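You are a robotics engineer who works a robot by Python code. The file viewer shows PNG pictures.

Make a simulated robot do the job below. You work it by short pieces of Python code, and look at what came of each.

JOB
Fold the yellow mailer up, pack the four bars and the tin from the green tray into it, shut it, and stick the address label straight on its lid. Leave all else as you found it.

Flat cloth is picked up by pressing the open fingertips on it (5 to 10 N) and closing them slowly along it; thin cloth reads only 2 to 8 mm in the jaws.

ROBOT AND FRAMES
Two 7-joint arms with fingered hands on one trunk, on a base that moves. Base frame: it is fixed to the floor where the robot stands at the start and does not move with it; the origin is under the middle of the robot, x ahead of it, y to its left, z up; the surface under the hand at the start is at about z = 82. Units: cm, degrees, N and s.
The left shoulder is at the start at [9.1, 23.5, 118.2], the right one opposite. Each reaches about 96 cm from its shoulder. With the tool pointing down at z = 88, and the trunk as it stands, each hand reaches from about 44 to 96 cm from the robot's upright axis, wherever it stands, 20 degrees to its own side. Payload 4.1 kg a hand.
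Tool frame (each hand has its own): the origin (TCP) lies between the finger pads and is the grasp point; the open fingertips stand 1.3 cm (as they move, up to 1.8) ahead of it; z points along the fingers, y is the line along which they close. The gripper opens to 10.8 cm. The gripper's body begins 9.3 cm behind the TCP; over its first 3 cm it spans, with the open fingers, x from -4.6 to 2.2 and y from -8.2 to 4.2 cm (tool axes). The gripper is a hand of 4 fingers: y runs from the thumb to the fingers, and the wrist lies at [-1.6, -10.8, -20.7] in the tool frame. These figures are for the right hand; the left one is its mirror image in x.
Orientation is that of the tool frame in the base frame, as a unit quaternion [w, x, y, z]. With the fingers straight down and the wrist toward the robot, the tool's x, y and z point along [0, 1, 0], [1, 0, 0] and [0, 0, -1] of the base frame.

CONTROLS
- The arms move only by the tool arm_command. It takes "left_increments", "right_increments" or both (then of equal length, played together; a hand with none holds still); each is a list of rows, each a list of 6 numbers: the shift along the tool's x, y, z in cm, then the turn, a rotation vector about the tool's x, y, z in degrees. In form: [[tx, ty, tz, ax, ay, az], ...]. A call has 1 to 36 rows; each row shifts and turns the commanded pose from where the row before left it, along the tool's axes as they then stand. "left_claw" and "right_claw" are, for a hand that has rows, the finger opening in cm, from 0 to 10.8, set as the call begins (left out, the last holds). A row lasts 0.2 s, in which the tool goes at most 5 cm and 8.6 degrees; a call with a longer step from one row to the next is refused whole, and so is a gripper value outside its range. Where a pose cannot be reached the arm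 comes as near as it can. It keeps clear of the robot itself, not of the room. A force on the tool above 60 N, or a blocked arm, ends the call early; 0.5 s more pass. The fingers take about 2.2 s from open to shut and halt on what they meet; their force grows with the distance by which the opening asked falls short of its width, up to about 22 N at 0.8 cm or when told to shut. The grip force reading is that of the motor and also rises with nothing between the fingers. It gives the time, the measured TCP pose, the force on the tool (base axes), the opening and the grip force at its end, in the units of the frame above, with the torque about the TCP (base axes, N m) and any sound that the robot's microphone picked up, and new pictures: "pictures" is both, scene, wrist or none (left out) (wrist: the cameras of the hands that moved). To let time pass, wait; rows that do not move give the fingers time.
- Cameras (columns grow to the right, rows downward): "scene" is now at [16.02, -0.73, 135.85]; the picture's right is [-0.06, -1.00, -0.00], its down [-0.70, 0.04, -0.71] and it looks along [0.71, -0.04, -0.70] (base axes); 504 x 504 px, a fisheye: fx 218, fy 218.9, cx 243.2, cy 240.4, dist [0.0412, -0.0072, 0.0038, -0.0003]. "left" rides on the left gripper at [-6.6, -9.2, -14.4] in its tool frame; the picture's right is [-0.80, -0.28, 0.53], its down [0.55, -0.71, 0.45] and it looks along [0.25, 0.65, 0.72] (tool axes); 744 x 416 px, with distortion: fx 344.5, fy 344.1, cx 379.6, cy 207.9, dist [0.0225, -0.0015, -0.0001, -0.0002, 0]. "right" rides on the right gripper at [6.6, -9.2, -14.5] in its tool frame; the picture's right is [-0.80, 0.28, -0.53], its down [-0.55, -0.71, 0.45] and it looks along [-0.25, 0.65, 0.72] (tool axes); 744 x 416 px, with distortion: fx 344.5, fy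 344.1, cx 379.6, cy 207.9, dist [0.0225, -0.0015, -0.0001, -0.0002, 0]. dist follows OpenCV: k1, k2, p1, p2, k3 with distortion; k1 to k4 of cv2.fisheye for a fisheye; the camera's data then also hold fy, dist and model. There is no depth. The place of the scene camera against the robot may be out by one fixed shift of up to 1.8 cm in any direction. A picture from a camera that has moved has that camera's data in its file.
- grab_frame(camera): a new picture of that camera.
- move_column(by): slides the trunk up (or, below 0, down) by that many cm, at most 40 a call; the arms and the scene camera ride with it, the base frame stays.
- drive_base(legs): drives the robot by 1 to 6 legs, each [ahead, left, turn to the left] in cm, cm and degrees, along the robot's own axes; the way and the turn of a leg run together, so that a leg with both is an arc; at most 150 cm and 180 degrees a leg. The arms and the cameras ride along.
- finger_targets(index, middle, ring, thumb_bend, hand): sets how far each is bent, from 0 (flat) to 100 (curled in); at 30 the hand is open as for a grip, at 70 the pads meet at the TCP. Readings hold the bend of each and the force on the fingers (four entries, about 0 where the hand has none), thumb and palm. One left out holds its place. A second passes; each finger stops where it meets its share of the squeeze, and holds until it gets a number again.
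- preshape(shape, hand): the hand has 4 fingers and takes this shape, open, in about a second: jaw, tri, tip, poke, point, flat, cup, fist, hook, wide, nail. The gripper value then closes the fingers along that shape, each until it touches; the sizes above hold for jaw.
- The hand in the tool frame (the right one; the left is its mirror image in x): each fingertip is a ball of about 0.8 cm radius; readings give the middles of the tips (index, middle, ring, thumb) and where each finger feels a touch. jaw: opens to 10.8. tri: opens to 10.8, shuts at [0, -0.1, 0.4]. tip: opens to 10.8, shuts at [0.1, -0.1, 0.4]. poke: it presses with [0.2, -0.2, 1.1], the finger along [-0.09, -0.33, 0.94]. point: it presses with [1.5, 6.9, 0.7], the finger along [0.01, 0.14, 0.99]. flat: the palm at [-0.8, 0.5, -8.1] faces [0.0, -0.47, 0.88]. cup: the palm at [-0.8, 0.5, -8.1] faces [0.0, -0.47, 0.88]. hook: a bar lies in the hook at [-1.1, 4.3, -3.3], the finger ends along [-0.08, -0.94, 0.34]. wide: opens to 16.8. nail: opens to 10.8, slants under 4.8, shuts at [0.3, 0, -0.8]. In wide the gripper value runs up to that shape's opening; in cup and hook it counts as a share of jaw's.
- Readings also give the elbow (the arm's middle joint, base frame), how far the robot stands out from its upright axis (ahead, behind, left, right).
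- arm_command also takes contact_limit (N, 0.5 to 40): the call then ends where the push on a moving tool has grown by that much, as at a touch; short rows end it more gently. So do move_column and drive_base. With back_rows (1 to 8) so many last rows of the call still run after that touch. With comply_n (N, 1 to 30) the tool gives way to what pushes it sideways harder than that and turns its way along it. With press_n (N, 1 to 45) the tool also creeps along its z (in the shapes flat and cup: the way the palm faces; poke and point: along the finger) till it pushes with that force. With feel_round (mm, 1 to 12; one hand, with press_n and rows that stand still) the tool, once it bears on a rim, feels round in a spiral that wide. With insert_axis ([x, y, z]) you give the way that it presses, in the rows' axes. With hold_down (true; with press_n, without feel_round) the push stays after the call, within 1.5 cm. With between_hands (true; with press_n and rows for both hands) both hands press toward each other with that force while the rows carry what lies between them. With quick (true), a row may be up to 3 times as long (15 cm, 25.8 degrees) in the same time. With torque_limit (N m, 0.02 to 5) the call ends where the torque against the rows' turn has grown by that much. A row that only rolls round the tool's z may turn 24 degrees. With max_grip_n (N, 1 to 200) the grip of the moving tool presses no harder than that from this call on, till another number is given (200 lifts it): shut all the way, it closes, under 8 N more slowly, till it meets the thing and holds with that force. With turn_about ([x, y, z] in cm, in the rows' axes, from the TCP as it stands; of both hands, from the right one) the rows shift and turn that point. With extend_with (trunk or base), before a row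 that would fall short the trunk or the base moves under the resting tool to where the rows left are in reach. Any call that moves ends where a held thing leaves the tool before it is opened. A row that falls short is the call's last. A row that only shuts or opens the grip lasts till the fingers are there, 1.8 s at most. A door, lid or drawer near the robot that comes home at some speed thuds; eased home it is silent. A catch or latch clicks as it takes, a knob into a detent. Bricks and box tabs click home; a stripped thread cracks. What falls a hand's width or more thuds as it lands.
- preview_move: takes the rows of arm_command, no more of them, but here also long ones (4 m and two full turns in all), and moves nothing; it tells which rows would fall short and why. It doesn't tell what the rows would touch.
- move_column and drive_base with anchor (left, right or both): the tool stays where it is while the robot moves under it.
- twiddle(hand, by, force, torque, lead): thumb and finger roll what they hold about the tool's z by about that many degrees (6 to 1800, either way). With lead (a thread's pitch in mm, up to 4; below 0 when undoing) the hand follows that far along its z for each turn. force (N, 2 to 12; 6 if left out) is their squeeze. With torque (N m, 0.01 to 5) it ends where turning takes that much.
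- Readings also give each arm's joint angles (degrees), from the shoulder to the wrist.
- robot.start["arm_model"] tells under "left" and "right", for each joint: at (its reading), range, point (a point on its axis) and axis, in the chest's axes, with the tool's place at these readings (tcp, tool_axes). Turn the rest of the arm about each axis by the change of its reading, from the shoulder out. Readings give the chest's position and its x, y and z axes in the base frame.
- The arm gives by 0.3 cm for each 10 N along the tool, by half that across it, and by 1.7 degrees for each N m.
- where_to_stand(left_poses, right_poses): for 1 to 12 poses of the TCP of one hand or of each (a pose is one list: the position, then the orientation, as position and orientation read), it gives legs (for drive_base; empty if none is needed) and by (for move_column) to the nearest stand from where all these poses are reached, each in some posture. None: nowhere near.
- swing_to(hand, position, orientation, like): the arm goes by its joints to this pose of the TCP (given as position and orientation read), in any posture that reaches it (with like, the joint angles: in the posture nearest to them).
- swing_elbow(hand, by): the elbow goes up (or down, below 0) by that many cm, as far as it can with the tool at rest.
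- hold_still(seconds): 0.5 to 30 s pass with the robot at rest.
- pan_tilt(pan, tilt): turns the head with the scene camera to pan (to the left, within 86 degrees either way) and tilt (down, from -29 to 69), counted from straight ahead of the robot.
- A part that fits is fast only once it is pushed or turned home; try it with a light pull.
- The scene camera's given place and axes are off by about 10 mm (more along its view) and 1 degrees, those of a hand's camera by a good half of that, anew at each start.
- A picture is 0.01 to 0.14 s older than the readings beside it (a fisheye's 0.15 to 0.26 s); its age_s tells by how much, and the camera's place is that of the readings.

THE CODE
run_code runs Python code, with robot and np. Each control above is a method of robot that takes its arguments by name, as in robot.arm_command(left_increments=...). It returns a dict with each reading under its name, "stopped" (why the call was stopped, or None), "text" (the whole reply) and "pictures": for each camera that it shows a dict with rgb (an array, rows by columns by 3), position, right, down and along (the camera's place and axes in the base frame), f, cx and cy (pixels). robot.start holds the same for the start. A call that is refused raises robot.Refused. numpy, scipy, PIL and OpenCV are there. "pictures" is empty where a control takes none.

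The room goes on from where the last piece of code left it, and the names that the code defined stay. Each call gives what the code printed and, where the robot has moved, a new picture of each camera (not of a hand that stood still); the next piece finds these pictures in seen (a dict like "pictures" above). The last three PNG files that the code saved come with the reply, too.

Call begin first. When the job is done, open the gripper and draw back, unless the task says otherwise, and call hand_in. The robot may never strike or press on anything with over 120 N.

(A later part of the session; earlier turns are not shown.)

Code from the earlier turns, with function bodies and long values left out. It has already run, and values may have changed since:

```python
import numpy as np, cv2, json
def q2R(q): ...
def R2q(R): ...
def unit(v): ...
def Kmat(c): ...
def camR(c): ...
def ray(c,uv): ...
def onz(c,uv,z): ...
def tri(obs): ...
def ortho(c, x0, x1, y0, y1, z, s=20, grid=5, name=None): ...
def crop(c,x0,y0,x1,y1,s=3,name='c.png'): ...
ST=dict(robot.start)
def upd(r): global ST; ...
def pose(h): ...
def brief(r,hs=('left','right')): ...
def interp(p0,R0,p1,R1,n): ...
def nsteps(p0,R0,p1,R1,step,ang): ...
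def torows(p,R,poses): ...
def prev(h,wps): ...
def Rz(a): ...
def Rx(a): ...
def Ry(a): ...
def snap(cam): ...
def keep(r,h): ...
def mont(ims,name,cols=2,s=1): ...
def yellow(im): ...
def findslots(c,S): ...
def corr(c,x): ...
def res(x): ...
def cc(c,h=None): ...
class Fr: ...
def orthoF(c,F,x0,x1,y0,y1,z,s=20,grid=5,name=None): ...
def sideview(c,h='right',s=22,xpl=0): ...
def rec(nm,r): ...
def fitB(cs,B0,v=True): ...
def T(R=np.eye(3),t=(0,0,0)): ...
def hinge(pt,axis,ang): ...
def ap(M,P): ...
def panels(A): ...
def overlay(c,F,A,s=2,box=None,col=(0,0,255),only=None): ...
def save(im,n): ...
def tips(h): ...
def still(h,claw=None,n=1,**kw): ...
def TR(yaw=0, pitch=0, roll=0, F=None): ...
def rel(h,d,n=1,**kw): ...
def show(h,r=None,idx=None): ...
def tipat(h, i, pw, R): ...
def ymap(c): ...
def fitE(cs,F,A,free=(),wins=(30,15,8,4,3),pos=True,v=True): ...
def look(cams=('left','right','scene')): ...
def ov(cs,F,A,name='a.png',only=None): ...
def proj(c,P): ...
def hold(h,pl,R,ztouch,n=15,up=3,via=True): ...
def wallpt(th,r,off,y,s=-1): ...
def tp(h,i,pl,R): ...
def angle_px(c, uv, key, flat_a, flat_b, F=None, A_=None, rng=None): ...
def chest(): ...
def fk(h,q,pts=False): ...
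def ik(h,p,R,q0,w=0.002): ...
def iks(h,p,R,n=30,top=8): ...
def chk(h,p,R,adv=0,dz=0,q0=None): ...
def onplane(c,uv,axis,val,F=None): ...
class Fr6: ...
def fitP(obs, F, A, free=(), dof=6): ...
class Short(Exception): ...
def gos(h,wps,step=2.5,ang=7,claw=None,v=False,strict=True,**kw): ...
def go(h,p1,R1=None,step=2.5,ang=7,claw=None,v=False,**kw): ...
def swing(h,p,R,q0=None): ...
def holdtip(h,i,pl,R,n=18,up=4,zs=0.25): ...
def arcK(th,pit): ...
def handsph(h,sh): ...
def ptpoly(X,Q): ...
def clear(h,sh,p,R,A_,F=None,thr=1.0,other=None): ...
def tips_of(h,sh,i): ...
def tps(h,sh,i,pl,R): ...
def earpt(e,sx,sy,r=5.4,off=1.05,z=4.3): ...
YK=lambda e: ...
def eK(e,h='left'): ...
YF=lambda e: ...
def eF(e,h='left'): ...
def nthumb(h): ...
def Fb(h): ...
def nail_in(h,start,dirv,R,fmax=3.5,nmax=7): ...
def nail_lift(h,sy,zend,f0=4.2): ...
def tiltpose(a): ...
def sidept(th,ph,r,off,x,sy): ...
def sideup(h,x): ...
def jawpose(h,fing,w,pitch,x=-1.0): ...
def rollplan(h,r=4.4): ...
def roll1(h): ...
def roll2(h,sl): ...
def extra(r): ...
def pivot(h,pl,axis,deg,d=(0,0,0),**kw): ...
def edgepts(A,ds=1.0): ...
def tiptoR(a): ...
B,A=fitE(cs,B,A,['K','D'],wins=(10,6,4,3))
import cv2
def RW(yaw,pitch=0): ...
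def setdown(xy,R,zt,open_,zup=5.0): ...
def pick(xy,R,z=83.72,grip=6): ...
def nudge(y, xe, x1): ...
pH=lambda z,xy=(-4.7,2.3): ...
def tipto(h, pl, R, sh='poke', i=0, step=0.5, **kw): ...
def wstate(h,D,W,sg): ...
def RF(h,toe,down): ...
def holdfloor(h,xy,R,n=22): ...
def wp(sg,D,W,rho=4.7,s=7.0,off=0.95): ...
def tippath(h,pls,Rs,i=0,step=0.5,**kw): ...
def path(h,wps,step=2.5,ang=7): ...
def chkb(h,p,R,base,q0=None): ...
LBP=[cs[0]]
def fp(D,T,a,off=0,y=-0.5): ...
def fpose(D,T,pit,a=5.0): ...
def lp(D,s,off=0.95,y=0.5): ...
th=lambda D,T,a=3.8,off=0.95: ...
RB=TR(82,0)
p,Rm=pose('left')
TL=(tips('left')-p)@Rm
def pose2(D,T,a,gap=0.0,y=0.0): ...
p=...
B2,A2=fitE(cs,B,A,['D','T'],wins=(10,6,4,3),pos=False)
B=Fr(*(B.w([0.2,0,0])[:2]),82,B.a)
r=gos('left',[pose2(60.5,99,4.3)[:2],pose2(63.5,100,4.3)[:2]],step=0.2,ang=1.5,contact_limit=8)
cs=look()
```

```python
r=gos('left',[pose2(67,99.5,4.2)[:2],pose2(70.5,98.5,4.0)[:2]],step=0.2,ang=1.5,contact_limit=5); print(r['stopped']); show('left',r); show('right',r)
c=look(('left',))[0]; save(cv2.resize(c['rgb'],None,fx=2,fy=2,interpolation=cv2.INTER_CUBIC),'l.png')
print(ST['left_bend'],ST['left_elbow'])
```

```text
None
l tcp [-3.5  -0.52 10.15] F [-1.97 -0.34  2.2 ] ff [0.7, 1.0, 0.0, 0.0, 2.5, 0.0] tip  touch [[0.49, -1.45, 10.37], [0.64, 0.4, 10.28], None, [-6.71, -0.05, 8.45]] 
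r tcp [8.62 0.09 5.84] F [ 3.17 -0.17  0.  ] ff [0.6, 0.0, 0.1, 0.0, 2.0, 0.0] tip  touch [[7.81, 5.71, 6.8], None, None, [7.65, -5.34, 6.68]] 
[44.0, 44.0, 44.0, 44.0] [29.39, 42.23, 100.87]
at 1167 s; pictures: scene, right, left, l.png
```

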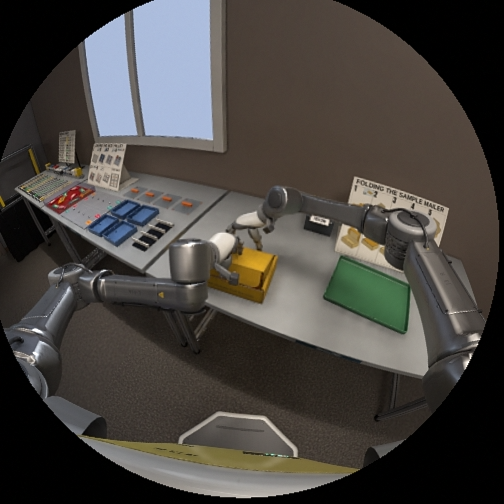

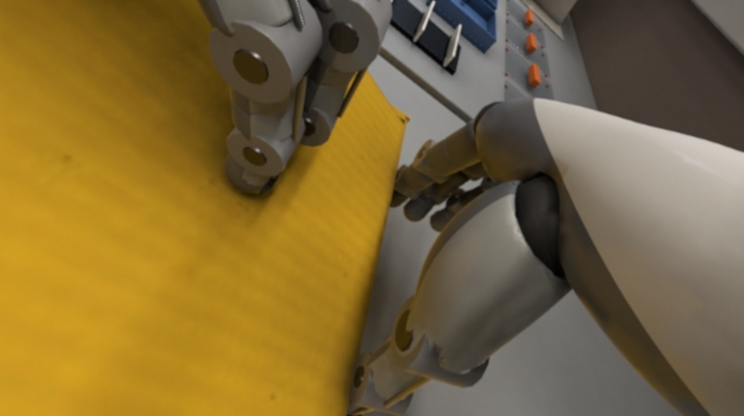

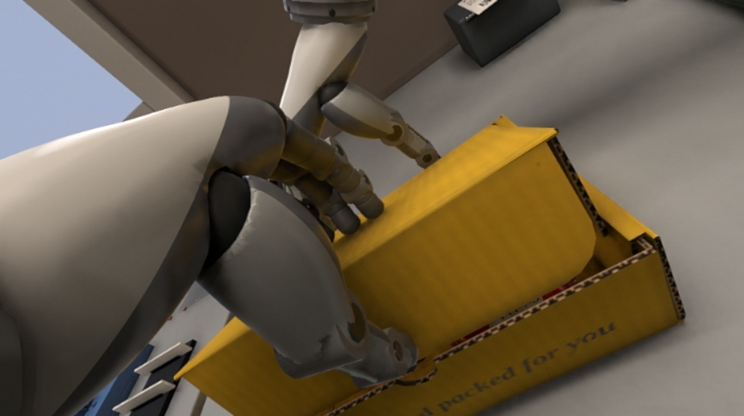

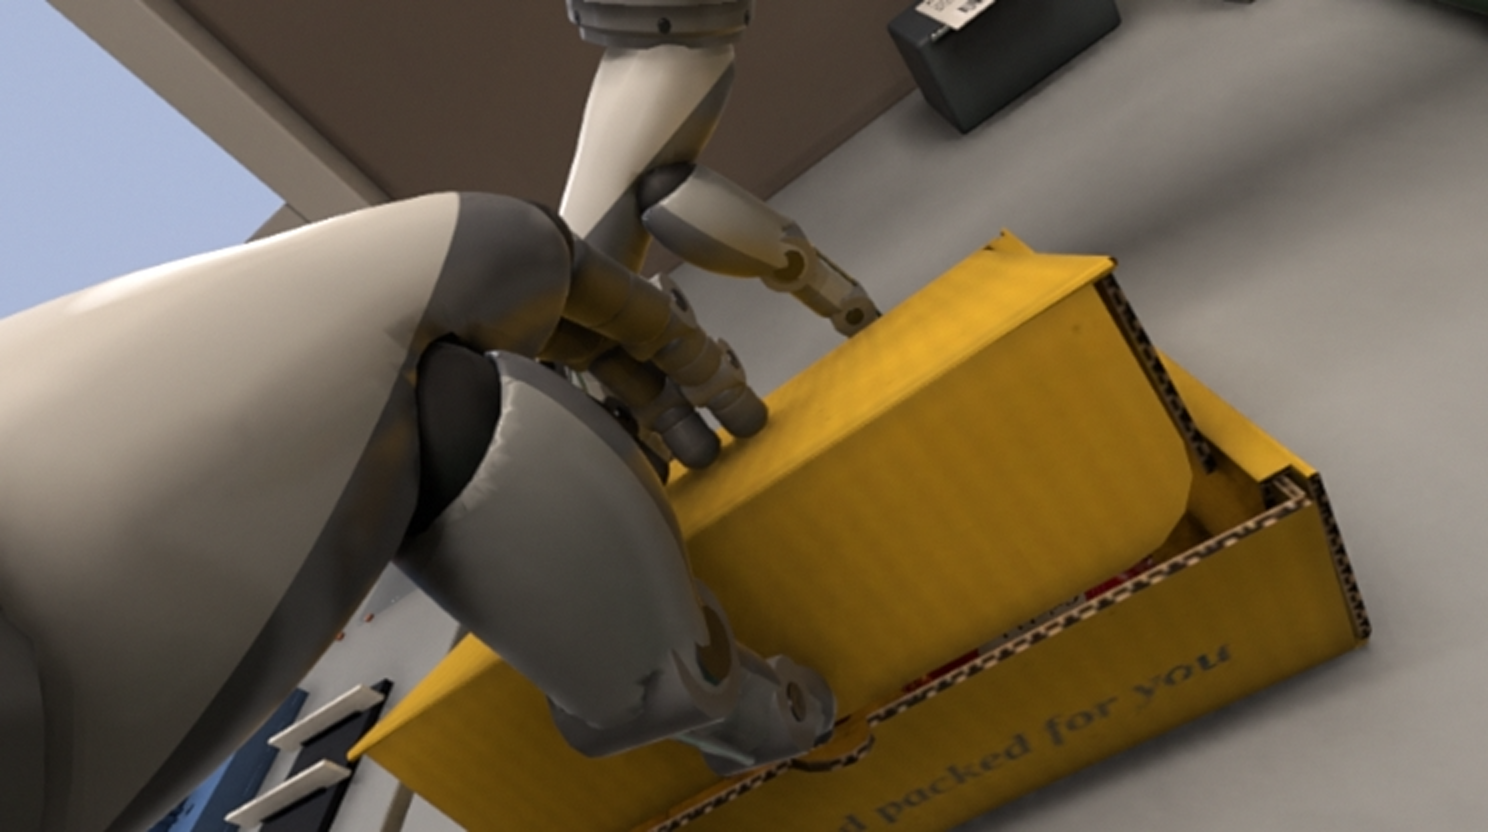

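```python
for a_ in [(74,96,3.0),(77,94,2.2)]:
    print(pose2(*a_)[2],np.round(fp(*a_,0.95),2),np.round(fp(a_[0],a_[1],6.3),2))
r=gos('left',[pose2(74,96,3.0)[:2],pose2(77,94,2.2)[:2]],step=0.2,ang=1.5,contact_limit=5); print(r['stopped']); show('left',r); show('right',r)
cs=look(); save(cv2.resize(cs[0]['rgb'],None,fx=2,fy=2,interpolation=cv2.INTER_CUBIC),'l.png')
A.update(D=77,T=94); ov(cs,B,A)
```

```text
12.700000000000607 [-7.65 -0.5   8.37] [-7.29 -0.5   4.95]
9.700000000000564 [-7.66 -0.5   8.4 ] [-7.37 -0.5   4.21]
None
l tcp [-3.52 -0.51  9.3 ] F [-2.65  0.06  4.6 ] ff [0.0, 5.1, 0.0, 0.0, 2.2, 0.0] tip  touch [None, [0.71, 0.7, 8.66], None, [-6.89, -0.1, 8.19]] 
r tcp [8.6  0.09 5.85] F [2.33 1.21 0.3 ] ff [0.8, 0.0, 0.0, 0.0, 1.8, 0.0] tip  touch [[7.72, 5.72, 6.82], None, None, [7.61, -5.37, 6.69]]
at 1169 s; pictures: scene, left, l.png, a.png
```

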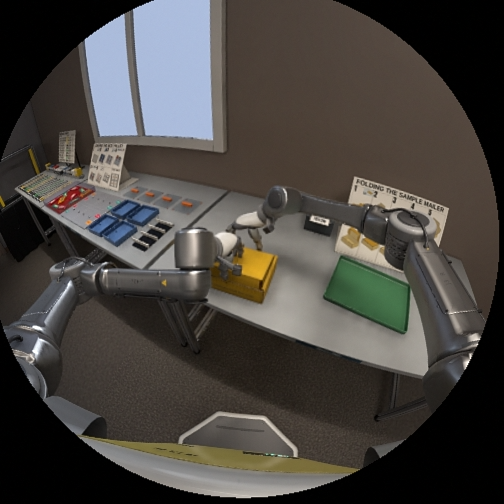

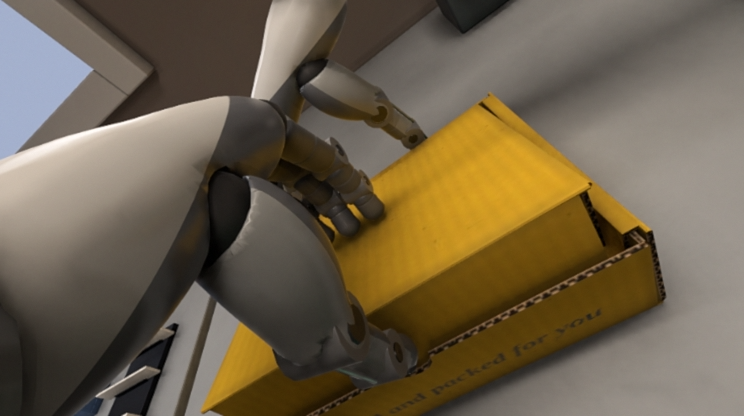

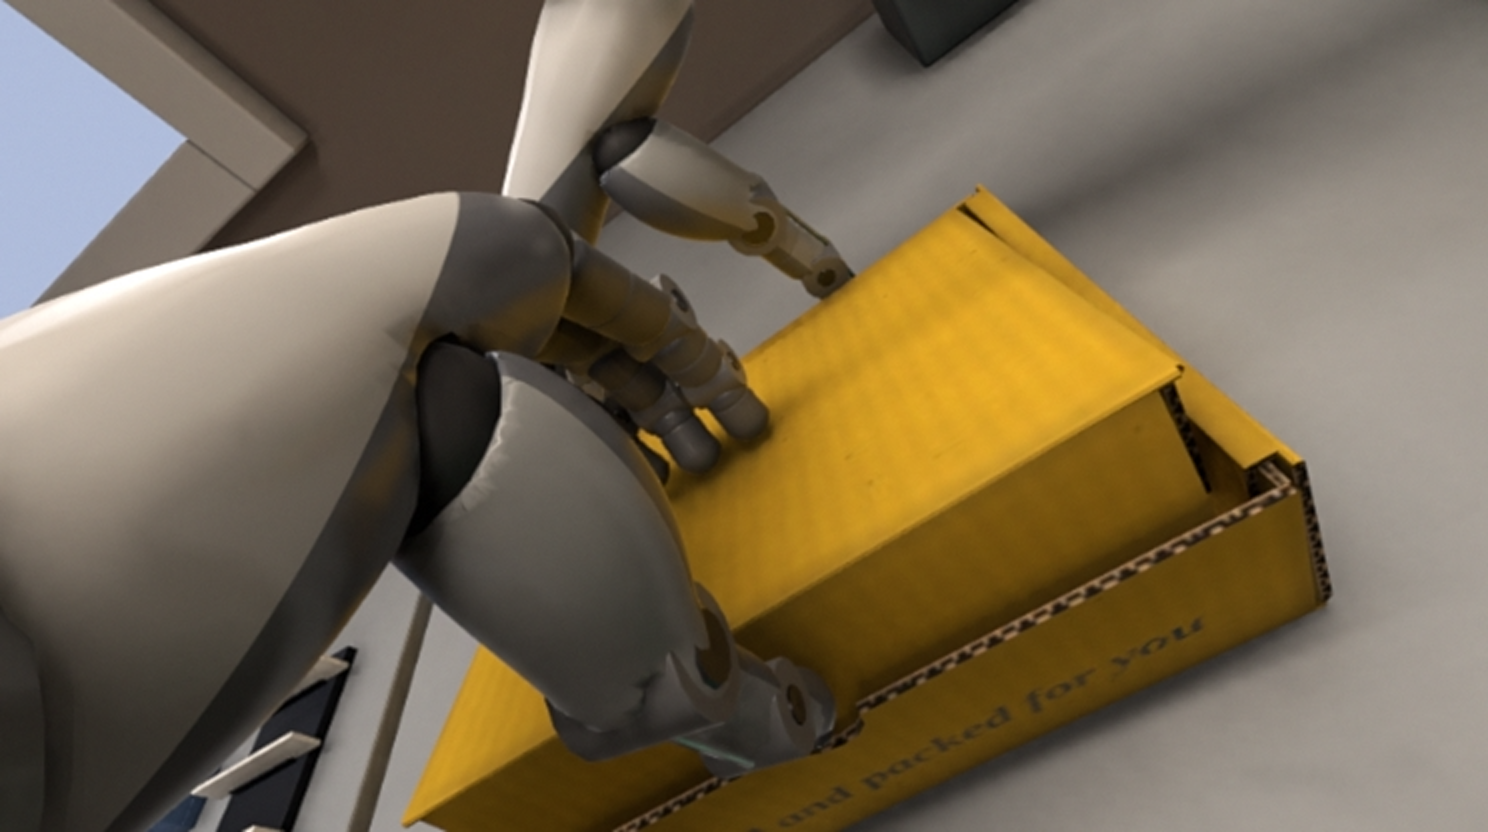

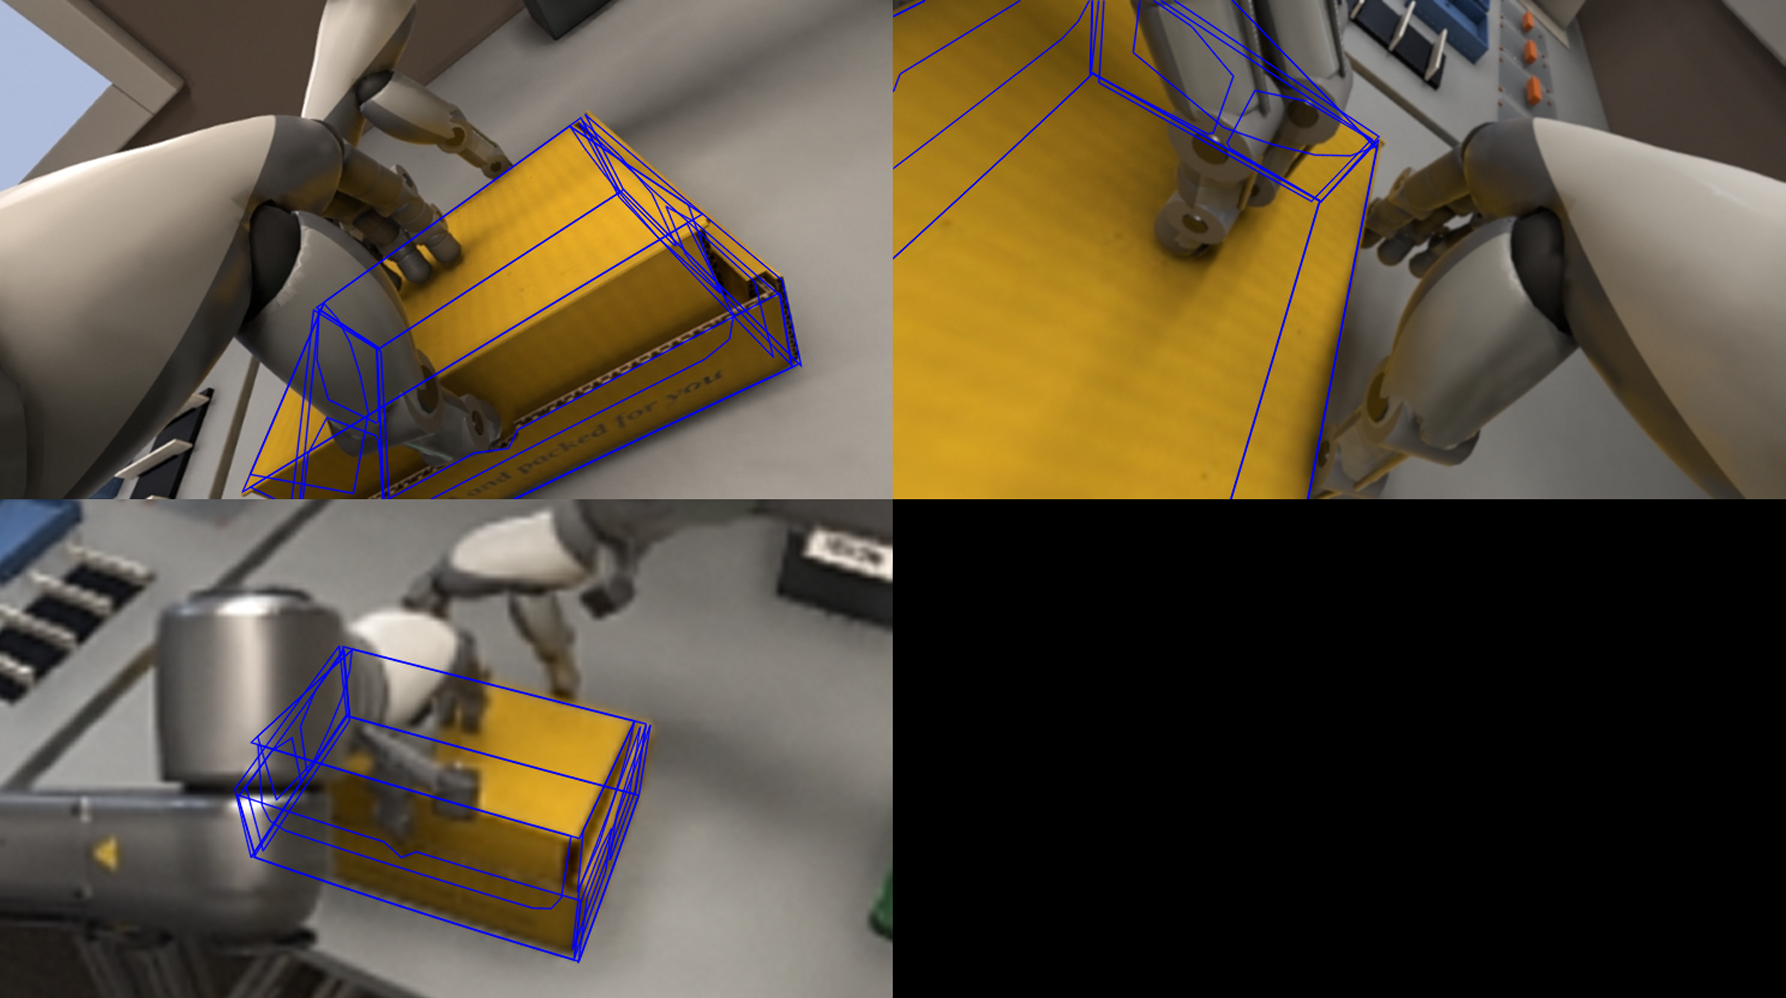

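```python
r=tippath('left',[lp(77.5,8.0,y=0.45),lp(79,9.5,y=0.45)],[TR(0,6),TR(0,-2)],i=1,step=0.3,ang=2); print(r['stopped']); show('left',r); extra(r)
for D_,s_ in [(84,10.5),(88,11),(90,11)]:
    r=tippath('left',[lp(D_,s_,y=0.45)],[TR(0,-6)],i=1,step=0.2,ang=2,contact_limit=10); print(D_,r['stopped']); show('left',r); extra(r)
    if r['stopped']: break
cs=look(); save(cv2.resize(cs[0]['rgb'],None,fx=2,fy=2,interpolation=cv2.INTER_CUBIC),'l.png')
```

```text
None
l tcp [-5.58 -0.59 10.3 ] F [2.2  0.78 1.1 ] ff [0.0, 1.6, 0.1, 0.1, 0.0, 0.0] tip  touch [None, [-1.41, 0.88, 8.82], None, None] 
84 None
l tcp [-6.61 -0.5  10.12] F [ 2.04 -0.06  1.7 ] ff [0.0, 2.0, 0.0, 0.0, 0.0, 0.1] tip  touch [None, [-2.47, 0.51, 8.45], None, None] 
88 None
l tcp [-7.62 -0.4   9.51] F [ 0.28 -0.46  0.8 ] ff [0.1, 1.5, 0.0, 0.0, 0.0, 0.0] tip  touch [None, [-3.57, 1.0, 7.61], None, None] 
90 None
l tcp [-7.67 -0.6   9.11] F [-0.74  0.79  1.  ] ff [1.4, 0.0, 0.0, 0.0, 0.0, 0.0] tip  touch [[-3.37, -1.86, 7.29], None, None, None]
at 1176 s; pictures: scene, left, l.png
```

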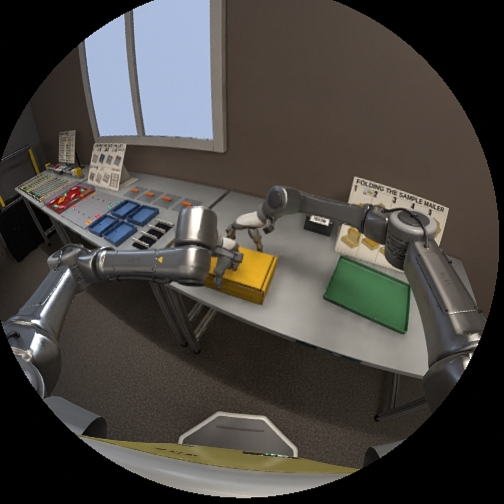

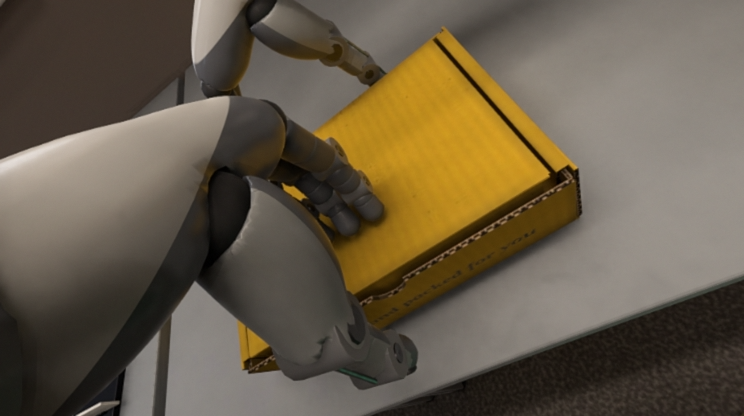

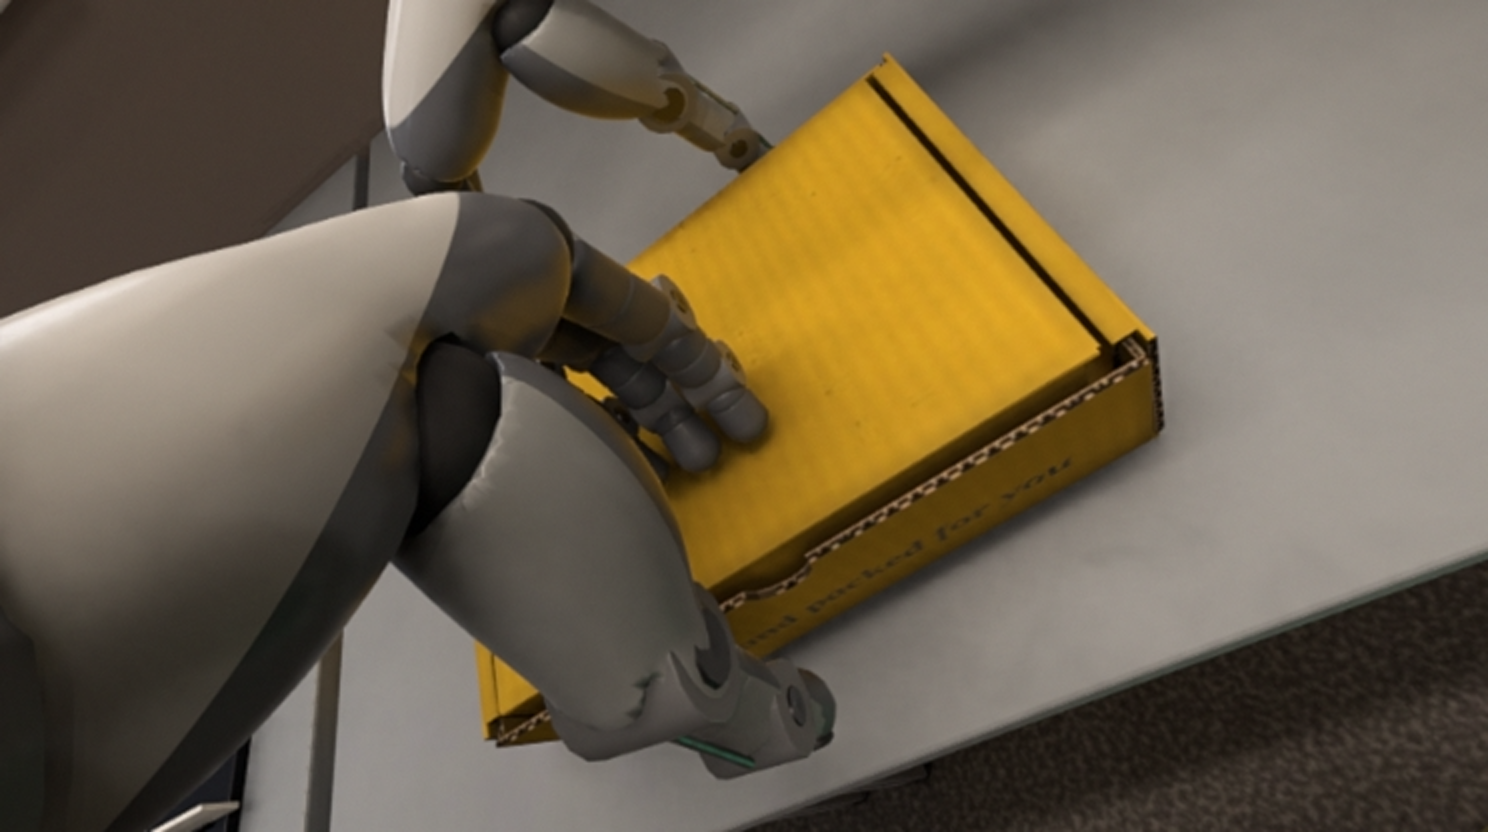

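```python
r=tippath('left',[lp(94,11,y=0.45)],[TR(0,-6)],i=1,step=0.1,contact_limit=4); print(r['stopped']); show('left',r); extra(r)
r=robot.hold_still(seconds=20); upd(r); show('left',r); extra(r)
for k in range(6):
    r=rel('left',[0,0,0.3],2); show('left',r); extra(r)
cs=look(); save(cv2.resize(cs[0]['rgb'],None,fx=2,fy=2,interpolation=cv2.INTER_CUBIC),'l.png')
```

```text
stopped in row 10 (left hand): the force on the tool changed by as much as was asked; the commanded pose now lies on the row's line, as far along as the tool got
l tcp [-7.61 -0.46  8.46] F [-0.13  0.18  2.3 ] ff [2.0, 0.1, 0.0, 0.0, 0.0, 0.1] tip  touch [[-3.21, -1.86, 6.75], None, None, None] stopped in row 10 (left hand): the force on the tool changed by as much as was asked; the commanded pose now lies on the row's line, as far along as the tool got
   >> stopped in row 10 (left hand): the force on the tool changed by as much as was asked; the commanded pose now lies on the row's line, as far along as the tool got
l tcp [-7.53 -0.55  8.49] F [-0.25  0.26  1.3 ] ff [1.7, 0.5, 0.0, 0.0, 0.0, 0.1] tip  touch [[-3.03, -1.82, 6.85], [-3.44, 0.89, 6.79], None, None] 
l tcp [-7.48 -0.63  8.74] F [-0.13  0.18  0.2 ] ff [0.0, 0.0, 0.0, 0.1, 0.0, 0.1] tip  touch None 
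l tcp [-7.64 -0.57  9.05] F [-0.38  0.44  0.6 ] ff [0.0, 0.1, 0.1, 0.0, 0.0, 0.1] tip  touch None 
l tcp [-7.43 -0.5   9.43] F [-0.84  0.16  1.4 ] ff [0.0, 0.1, 0.1, 0.1, 0.1, 0.1] tip  touch None 
l tcp [-7.6  -0.59  9.59] F [ 0.05 -0.3   0.1 ] ff [0.0, 0.1, 0.1, 0.1, 0.1, 0.0] tip  touch None 
l tcp [-7.55 -0.53  9.96] F [-0.11 -1.13 -0.2 ] ff [0.0, 0.1, 0.0, 0.0, 0.0, 0.0] tip  touch None 
l tcp [-7.58 -0.56 10.22] F [ 0.05 -0.9   0.  ] ff [0.0, 0.0, 0.1, 0.0, 0.1, 0.0] tip  touch None
at 1203 s; pictures: scene, left, l.png
```

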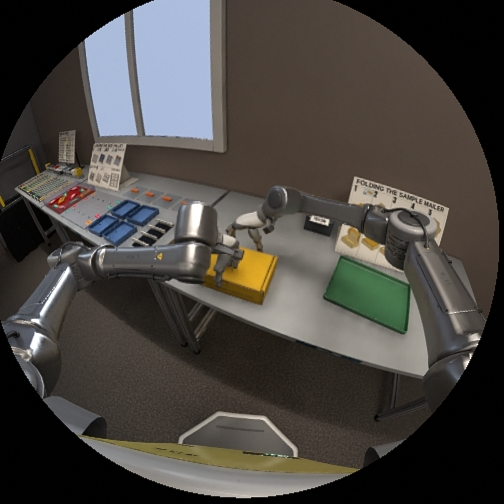

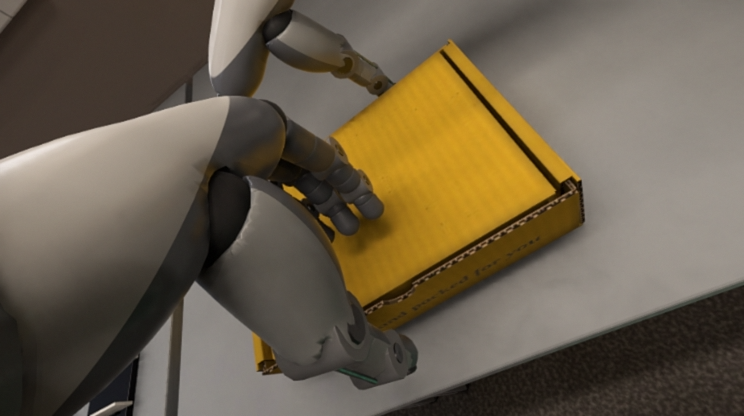

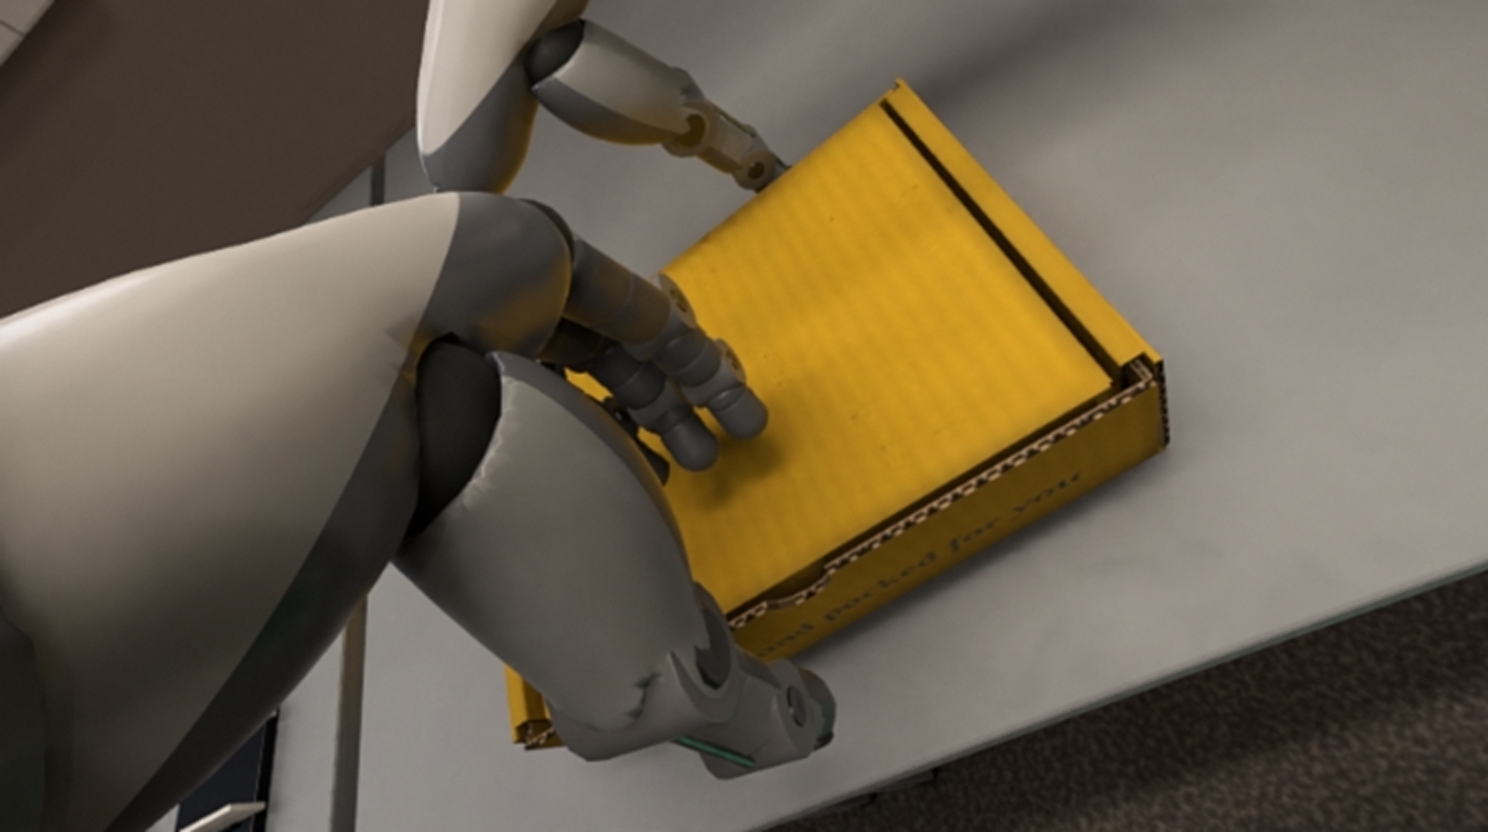

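```python
r=go('right',B.w([13,0,6.5]),RB,step=1)
r=gos('right',[(B.w([13,-6,17]),TR(75,8)),(np.array([68,-28,103.]),RW(30,20))])
r=gos('left',[(B.w([-7,3,17]),TR(-5,0)),(B.w([-6,16,22]),TR(-25,8))])
try:
    r=gos('right',[(np.array([66,-45,101.]),RW(-15,35))])
except Exception as e: print(e)
print(ST['right_joint angles'],ST['right_elbow'])
cs=look()
save(cv2.resize(cs[1]['rgb'],None,fx=2,fy=2,interpolation=cv2.INTER_CUBIC),'r.png')
A.update(D=91,T=85)
B2,A2=fitE(cs,B,A,[],wins=(8,4,3)); ov(cs,B2,A2)
```

```text
[100.0, 90.6, -133.7, 120.9, -7.7, -57.4, 130.1] [23.89, -60.4, 129.83]
Fr(58.48,6.60,82.00,-10.60) {} n [140, 0, 170] med 0.29
at 1213 s; pictures: scene, right, left, r.png, a.png
```

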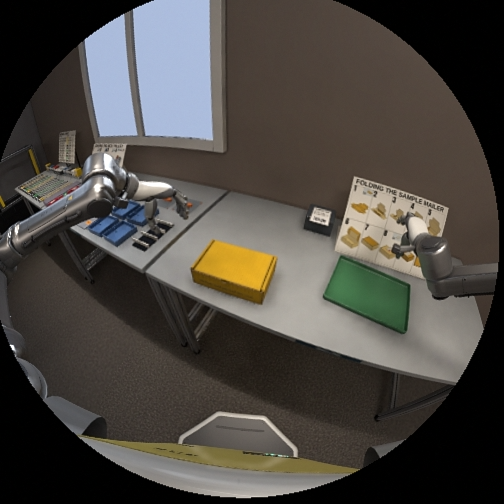

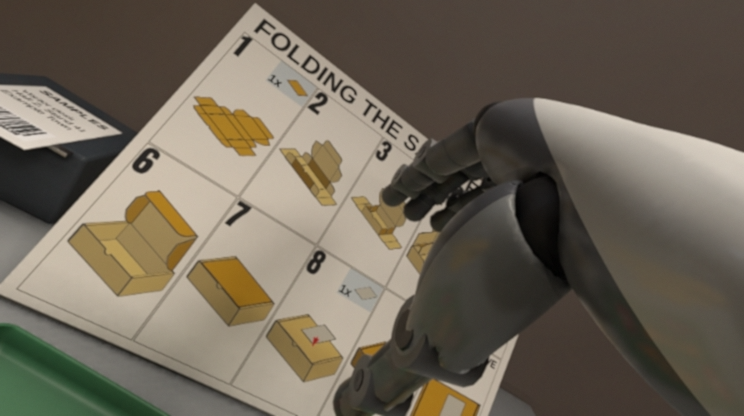

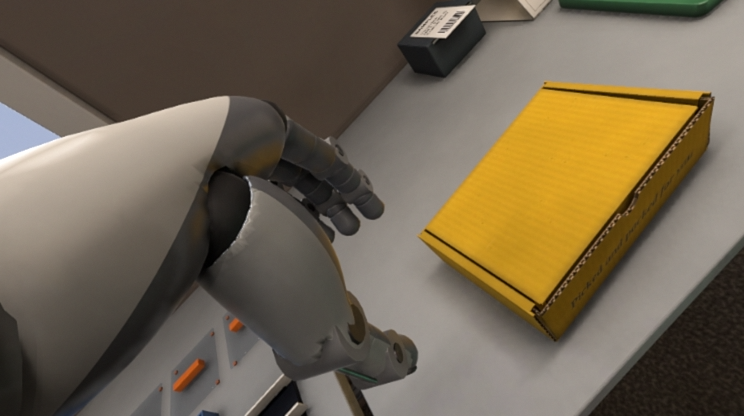

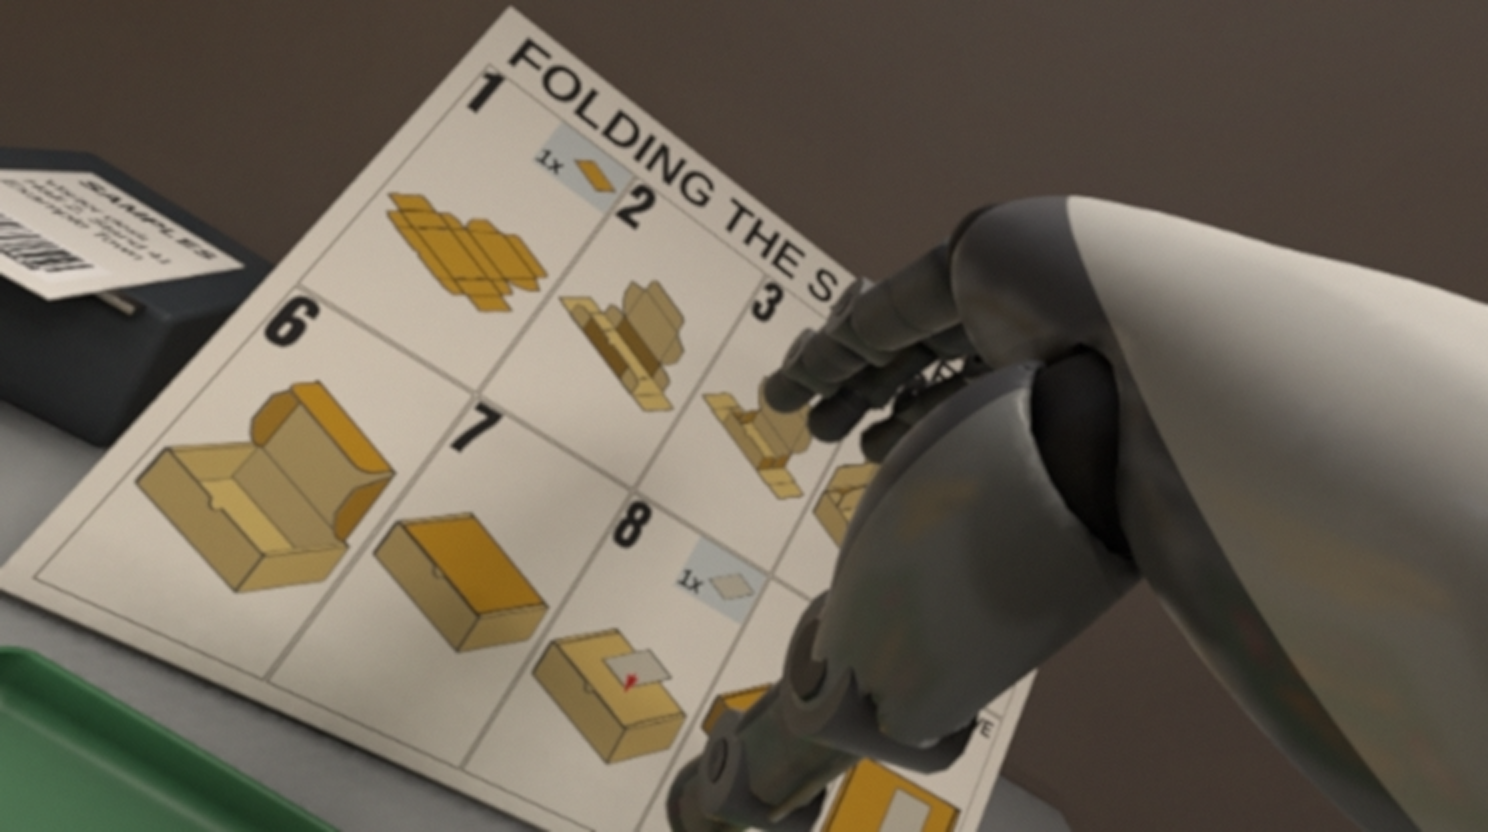

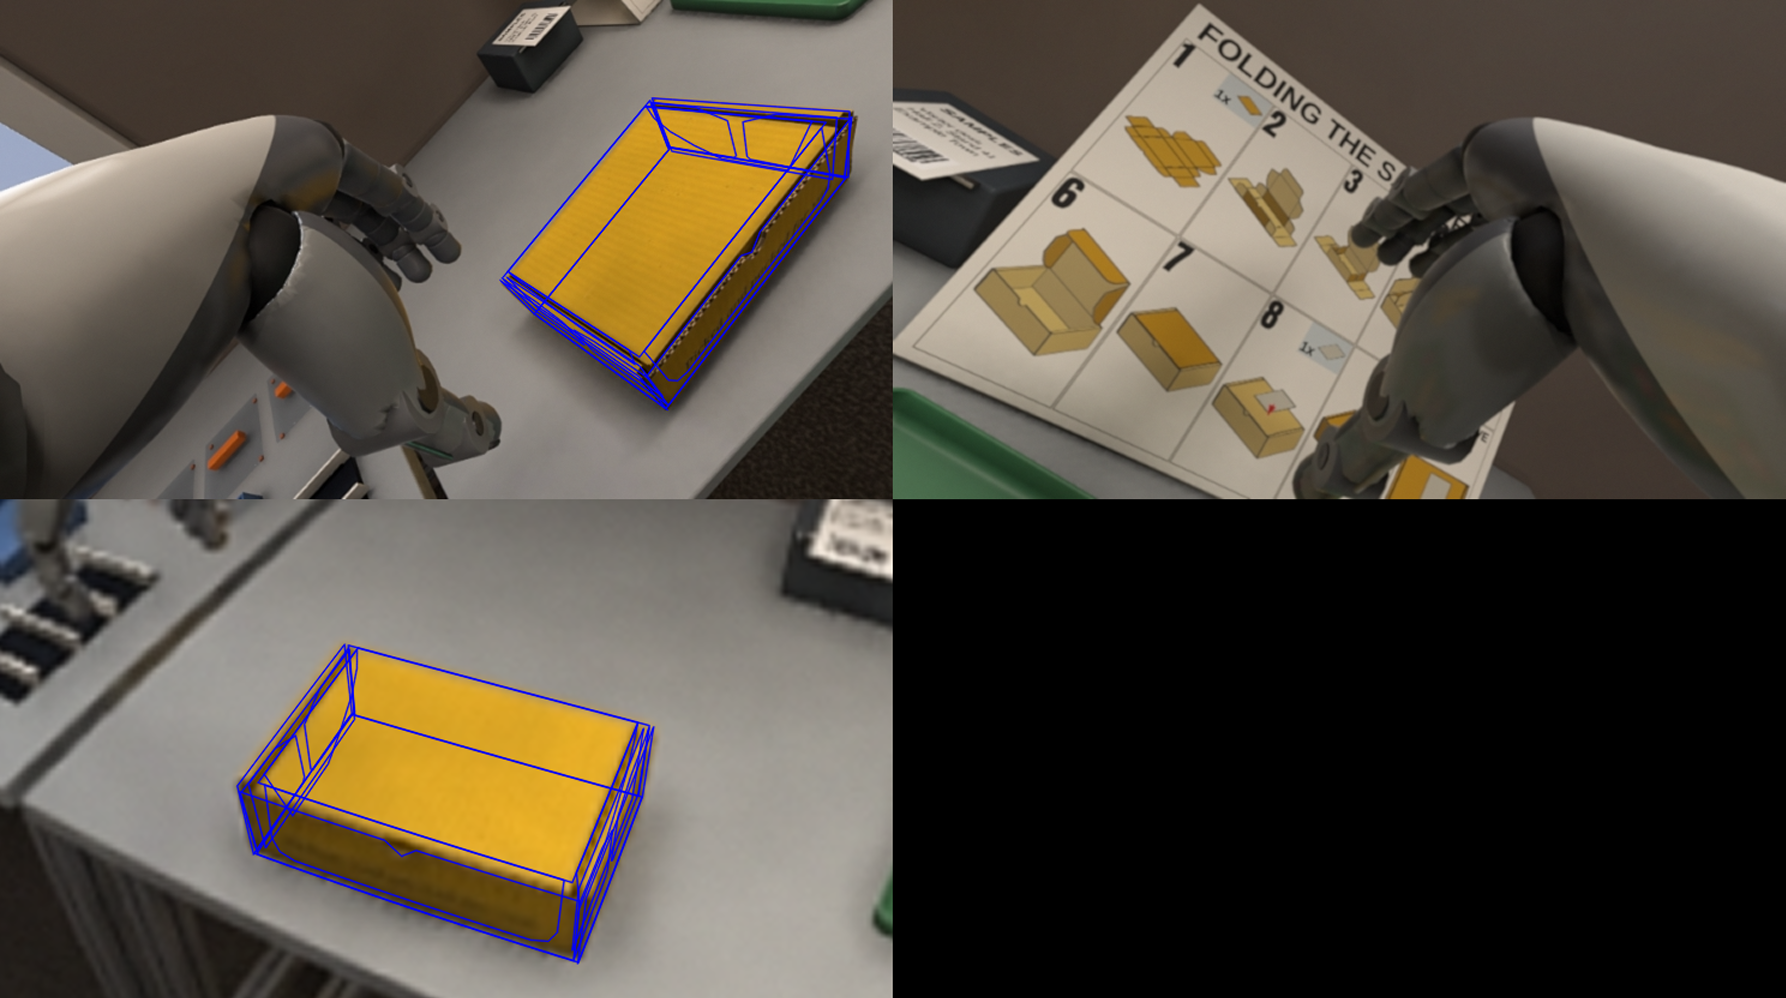

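```python
B=B2; LBP.append(cs[1])
r=gos('right',[(np.array([63,-62,97.]),RW(-25,30))])
cg=look(('right',))[0]
save(cv2.resize(cg['rgb'],None,fx=2,fy=2,interpolation=cv2.INTER_CUBIC),'g.png')
r=gos('right',[(np.array([64,-42,102.]),RW(-10,30)),(np.array([74,-26,99.]),RW(-10,25))])
c1=look(('right',))[0]; LBP.append(c1)
save(cv2.resize(c1['rgb'],None,fx=2,fy=2,interpolation=cv2.INTER_CUBIC),'r.png')
print(ST['right_joint angles'])
```

```text
[95.3, 65.1, -115.4, 111.8, 19.9, -62.2, 118.6]
at 1220 s; pictures: scene, right, g.png, r.png
```

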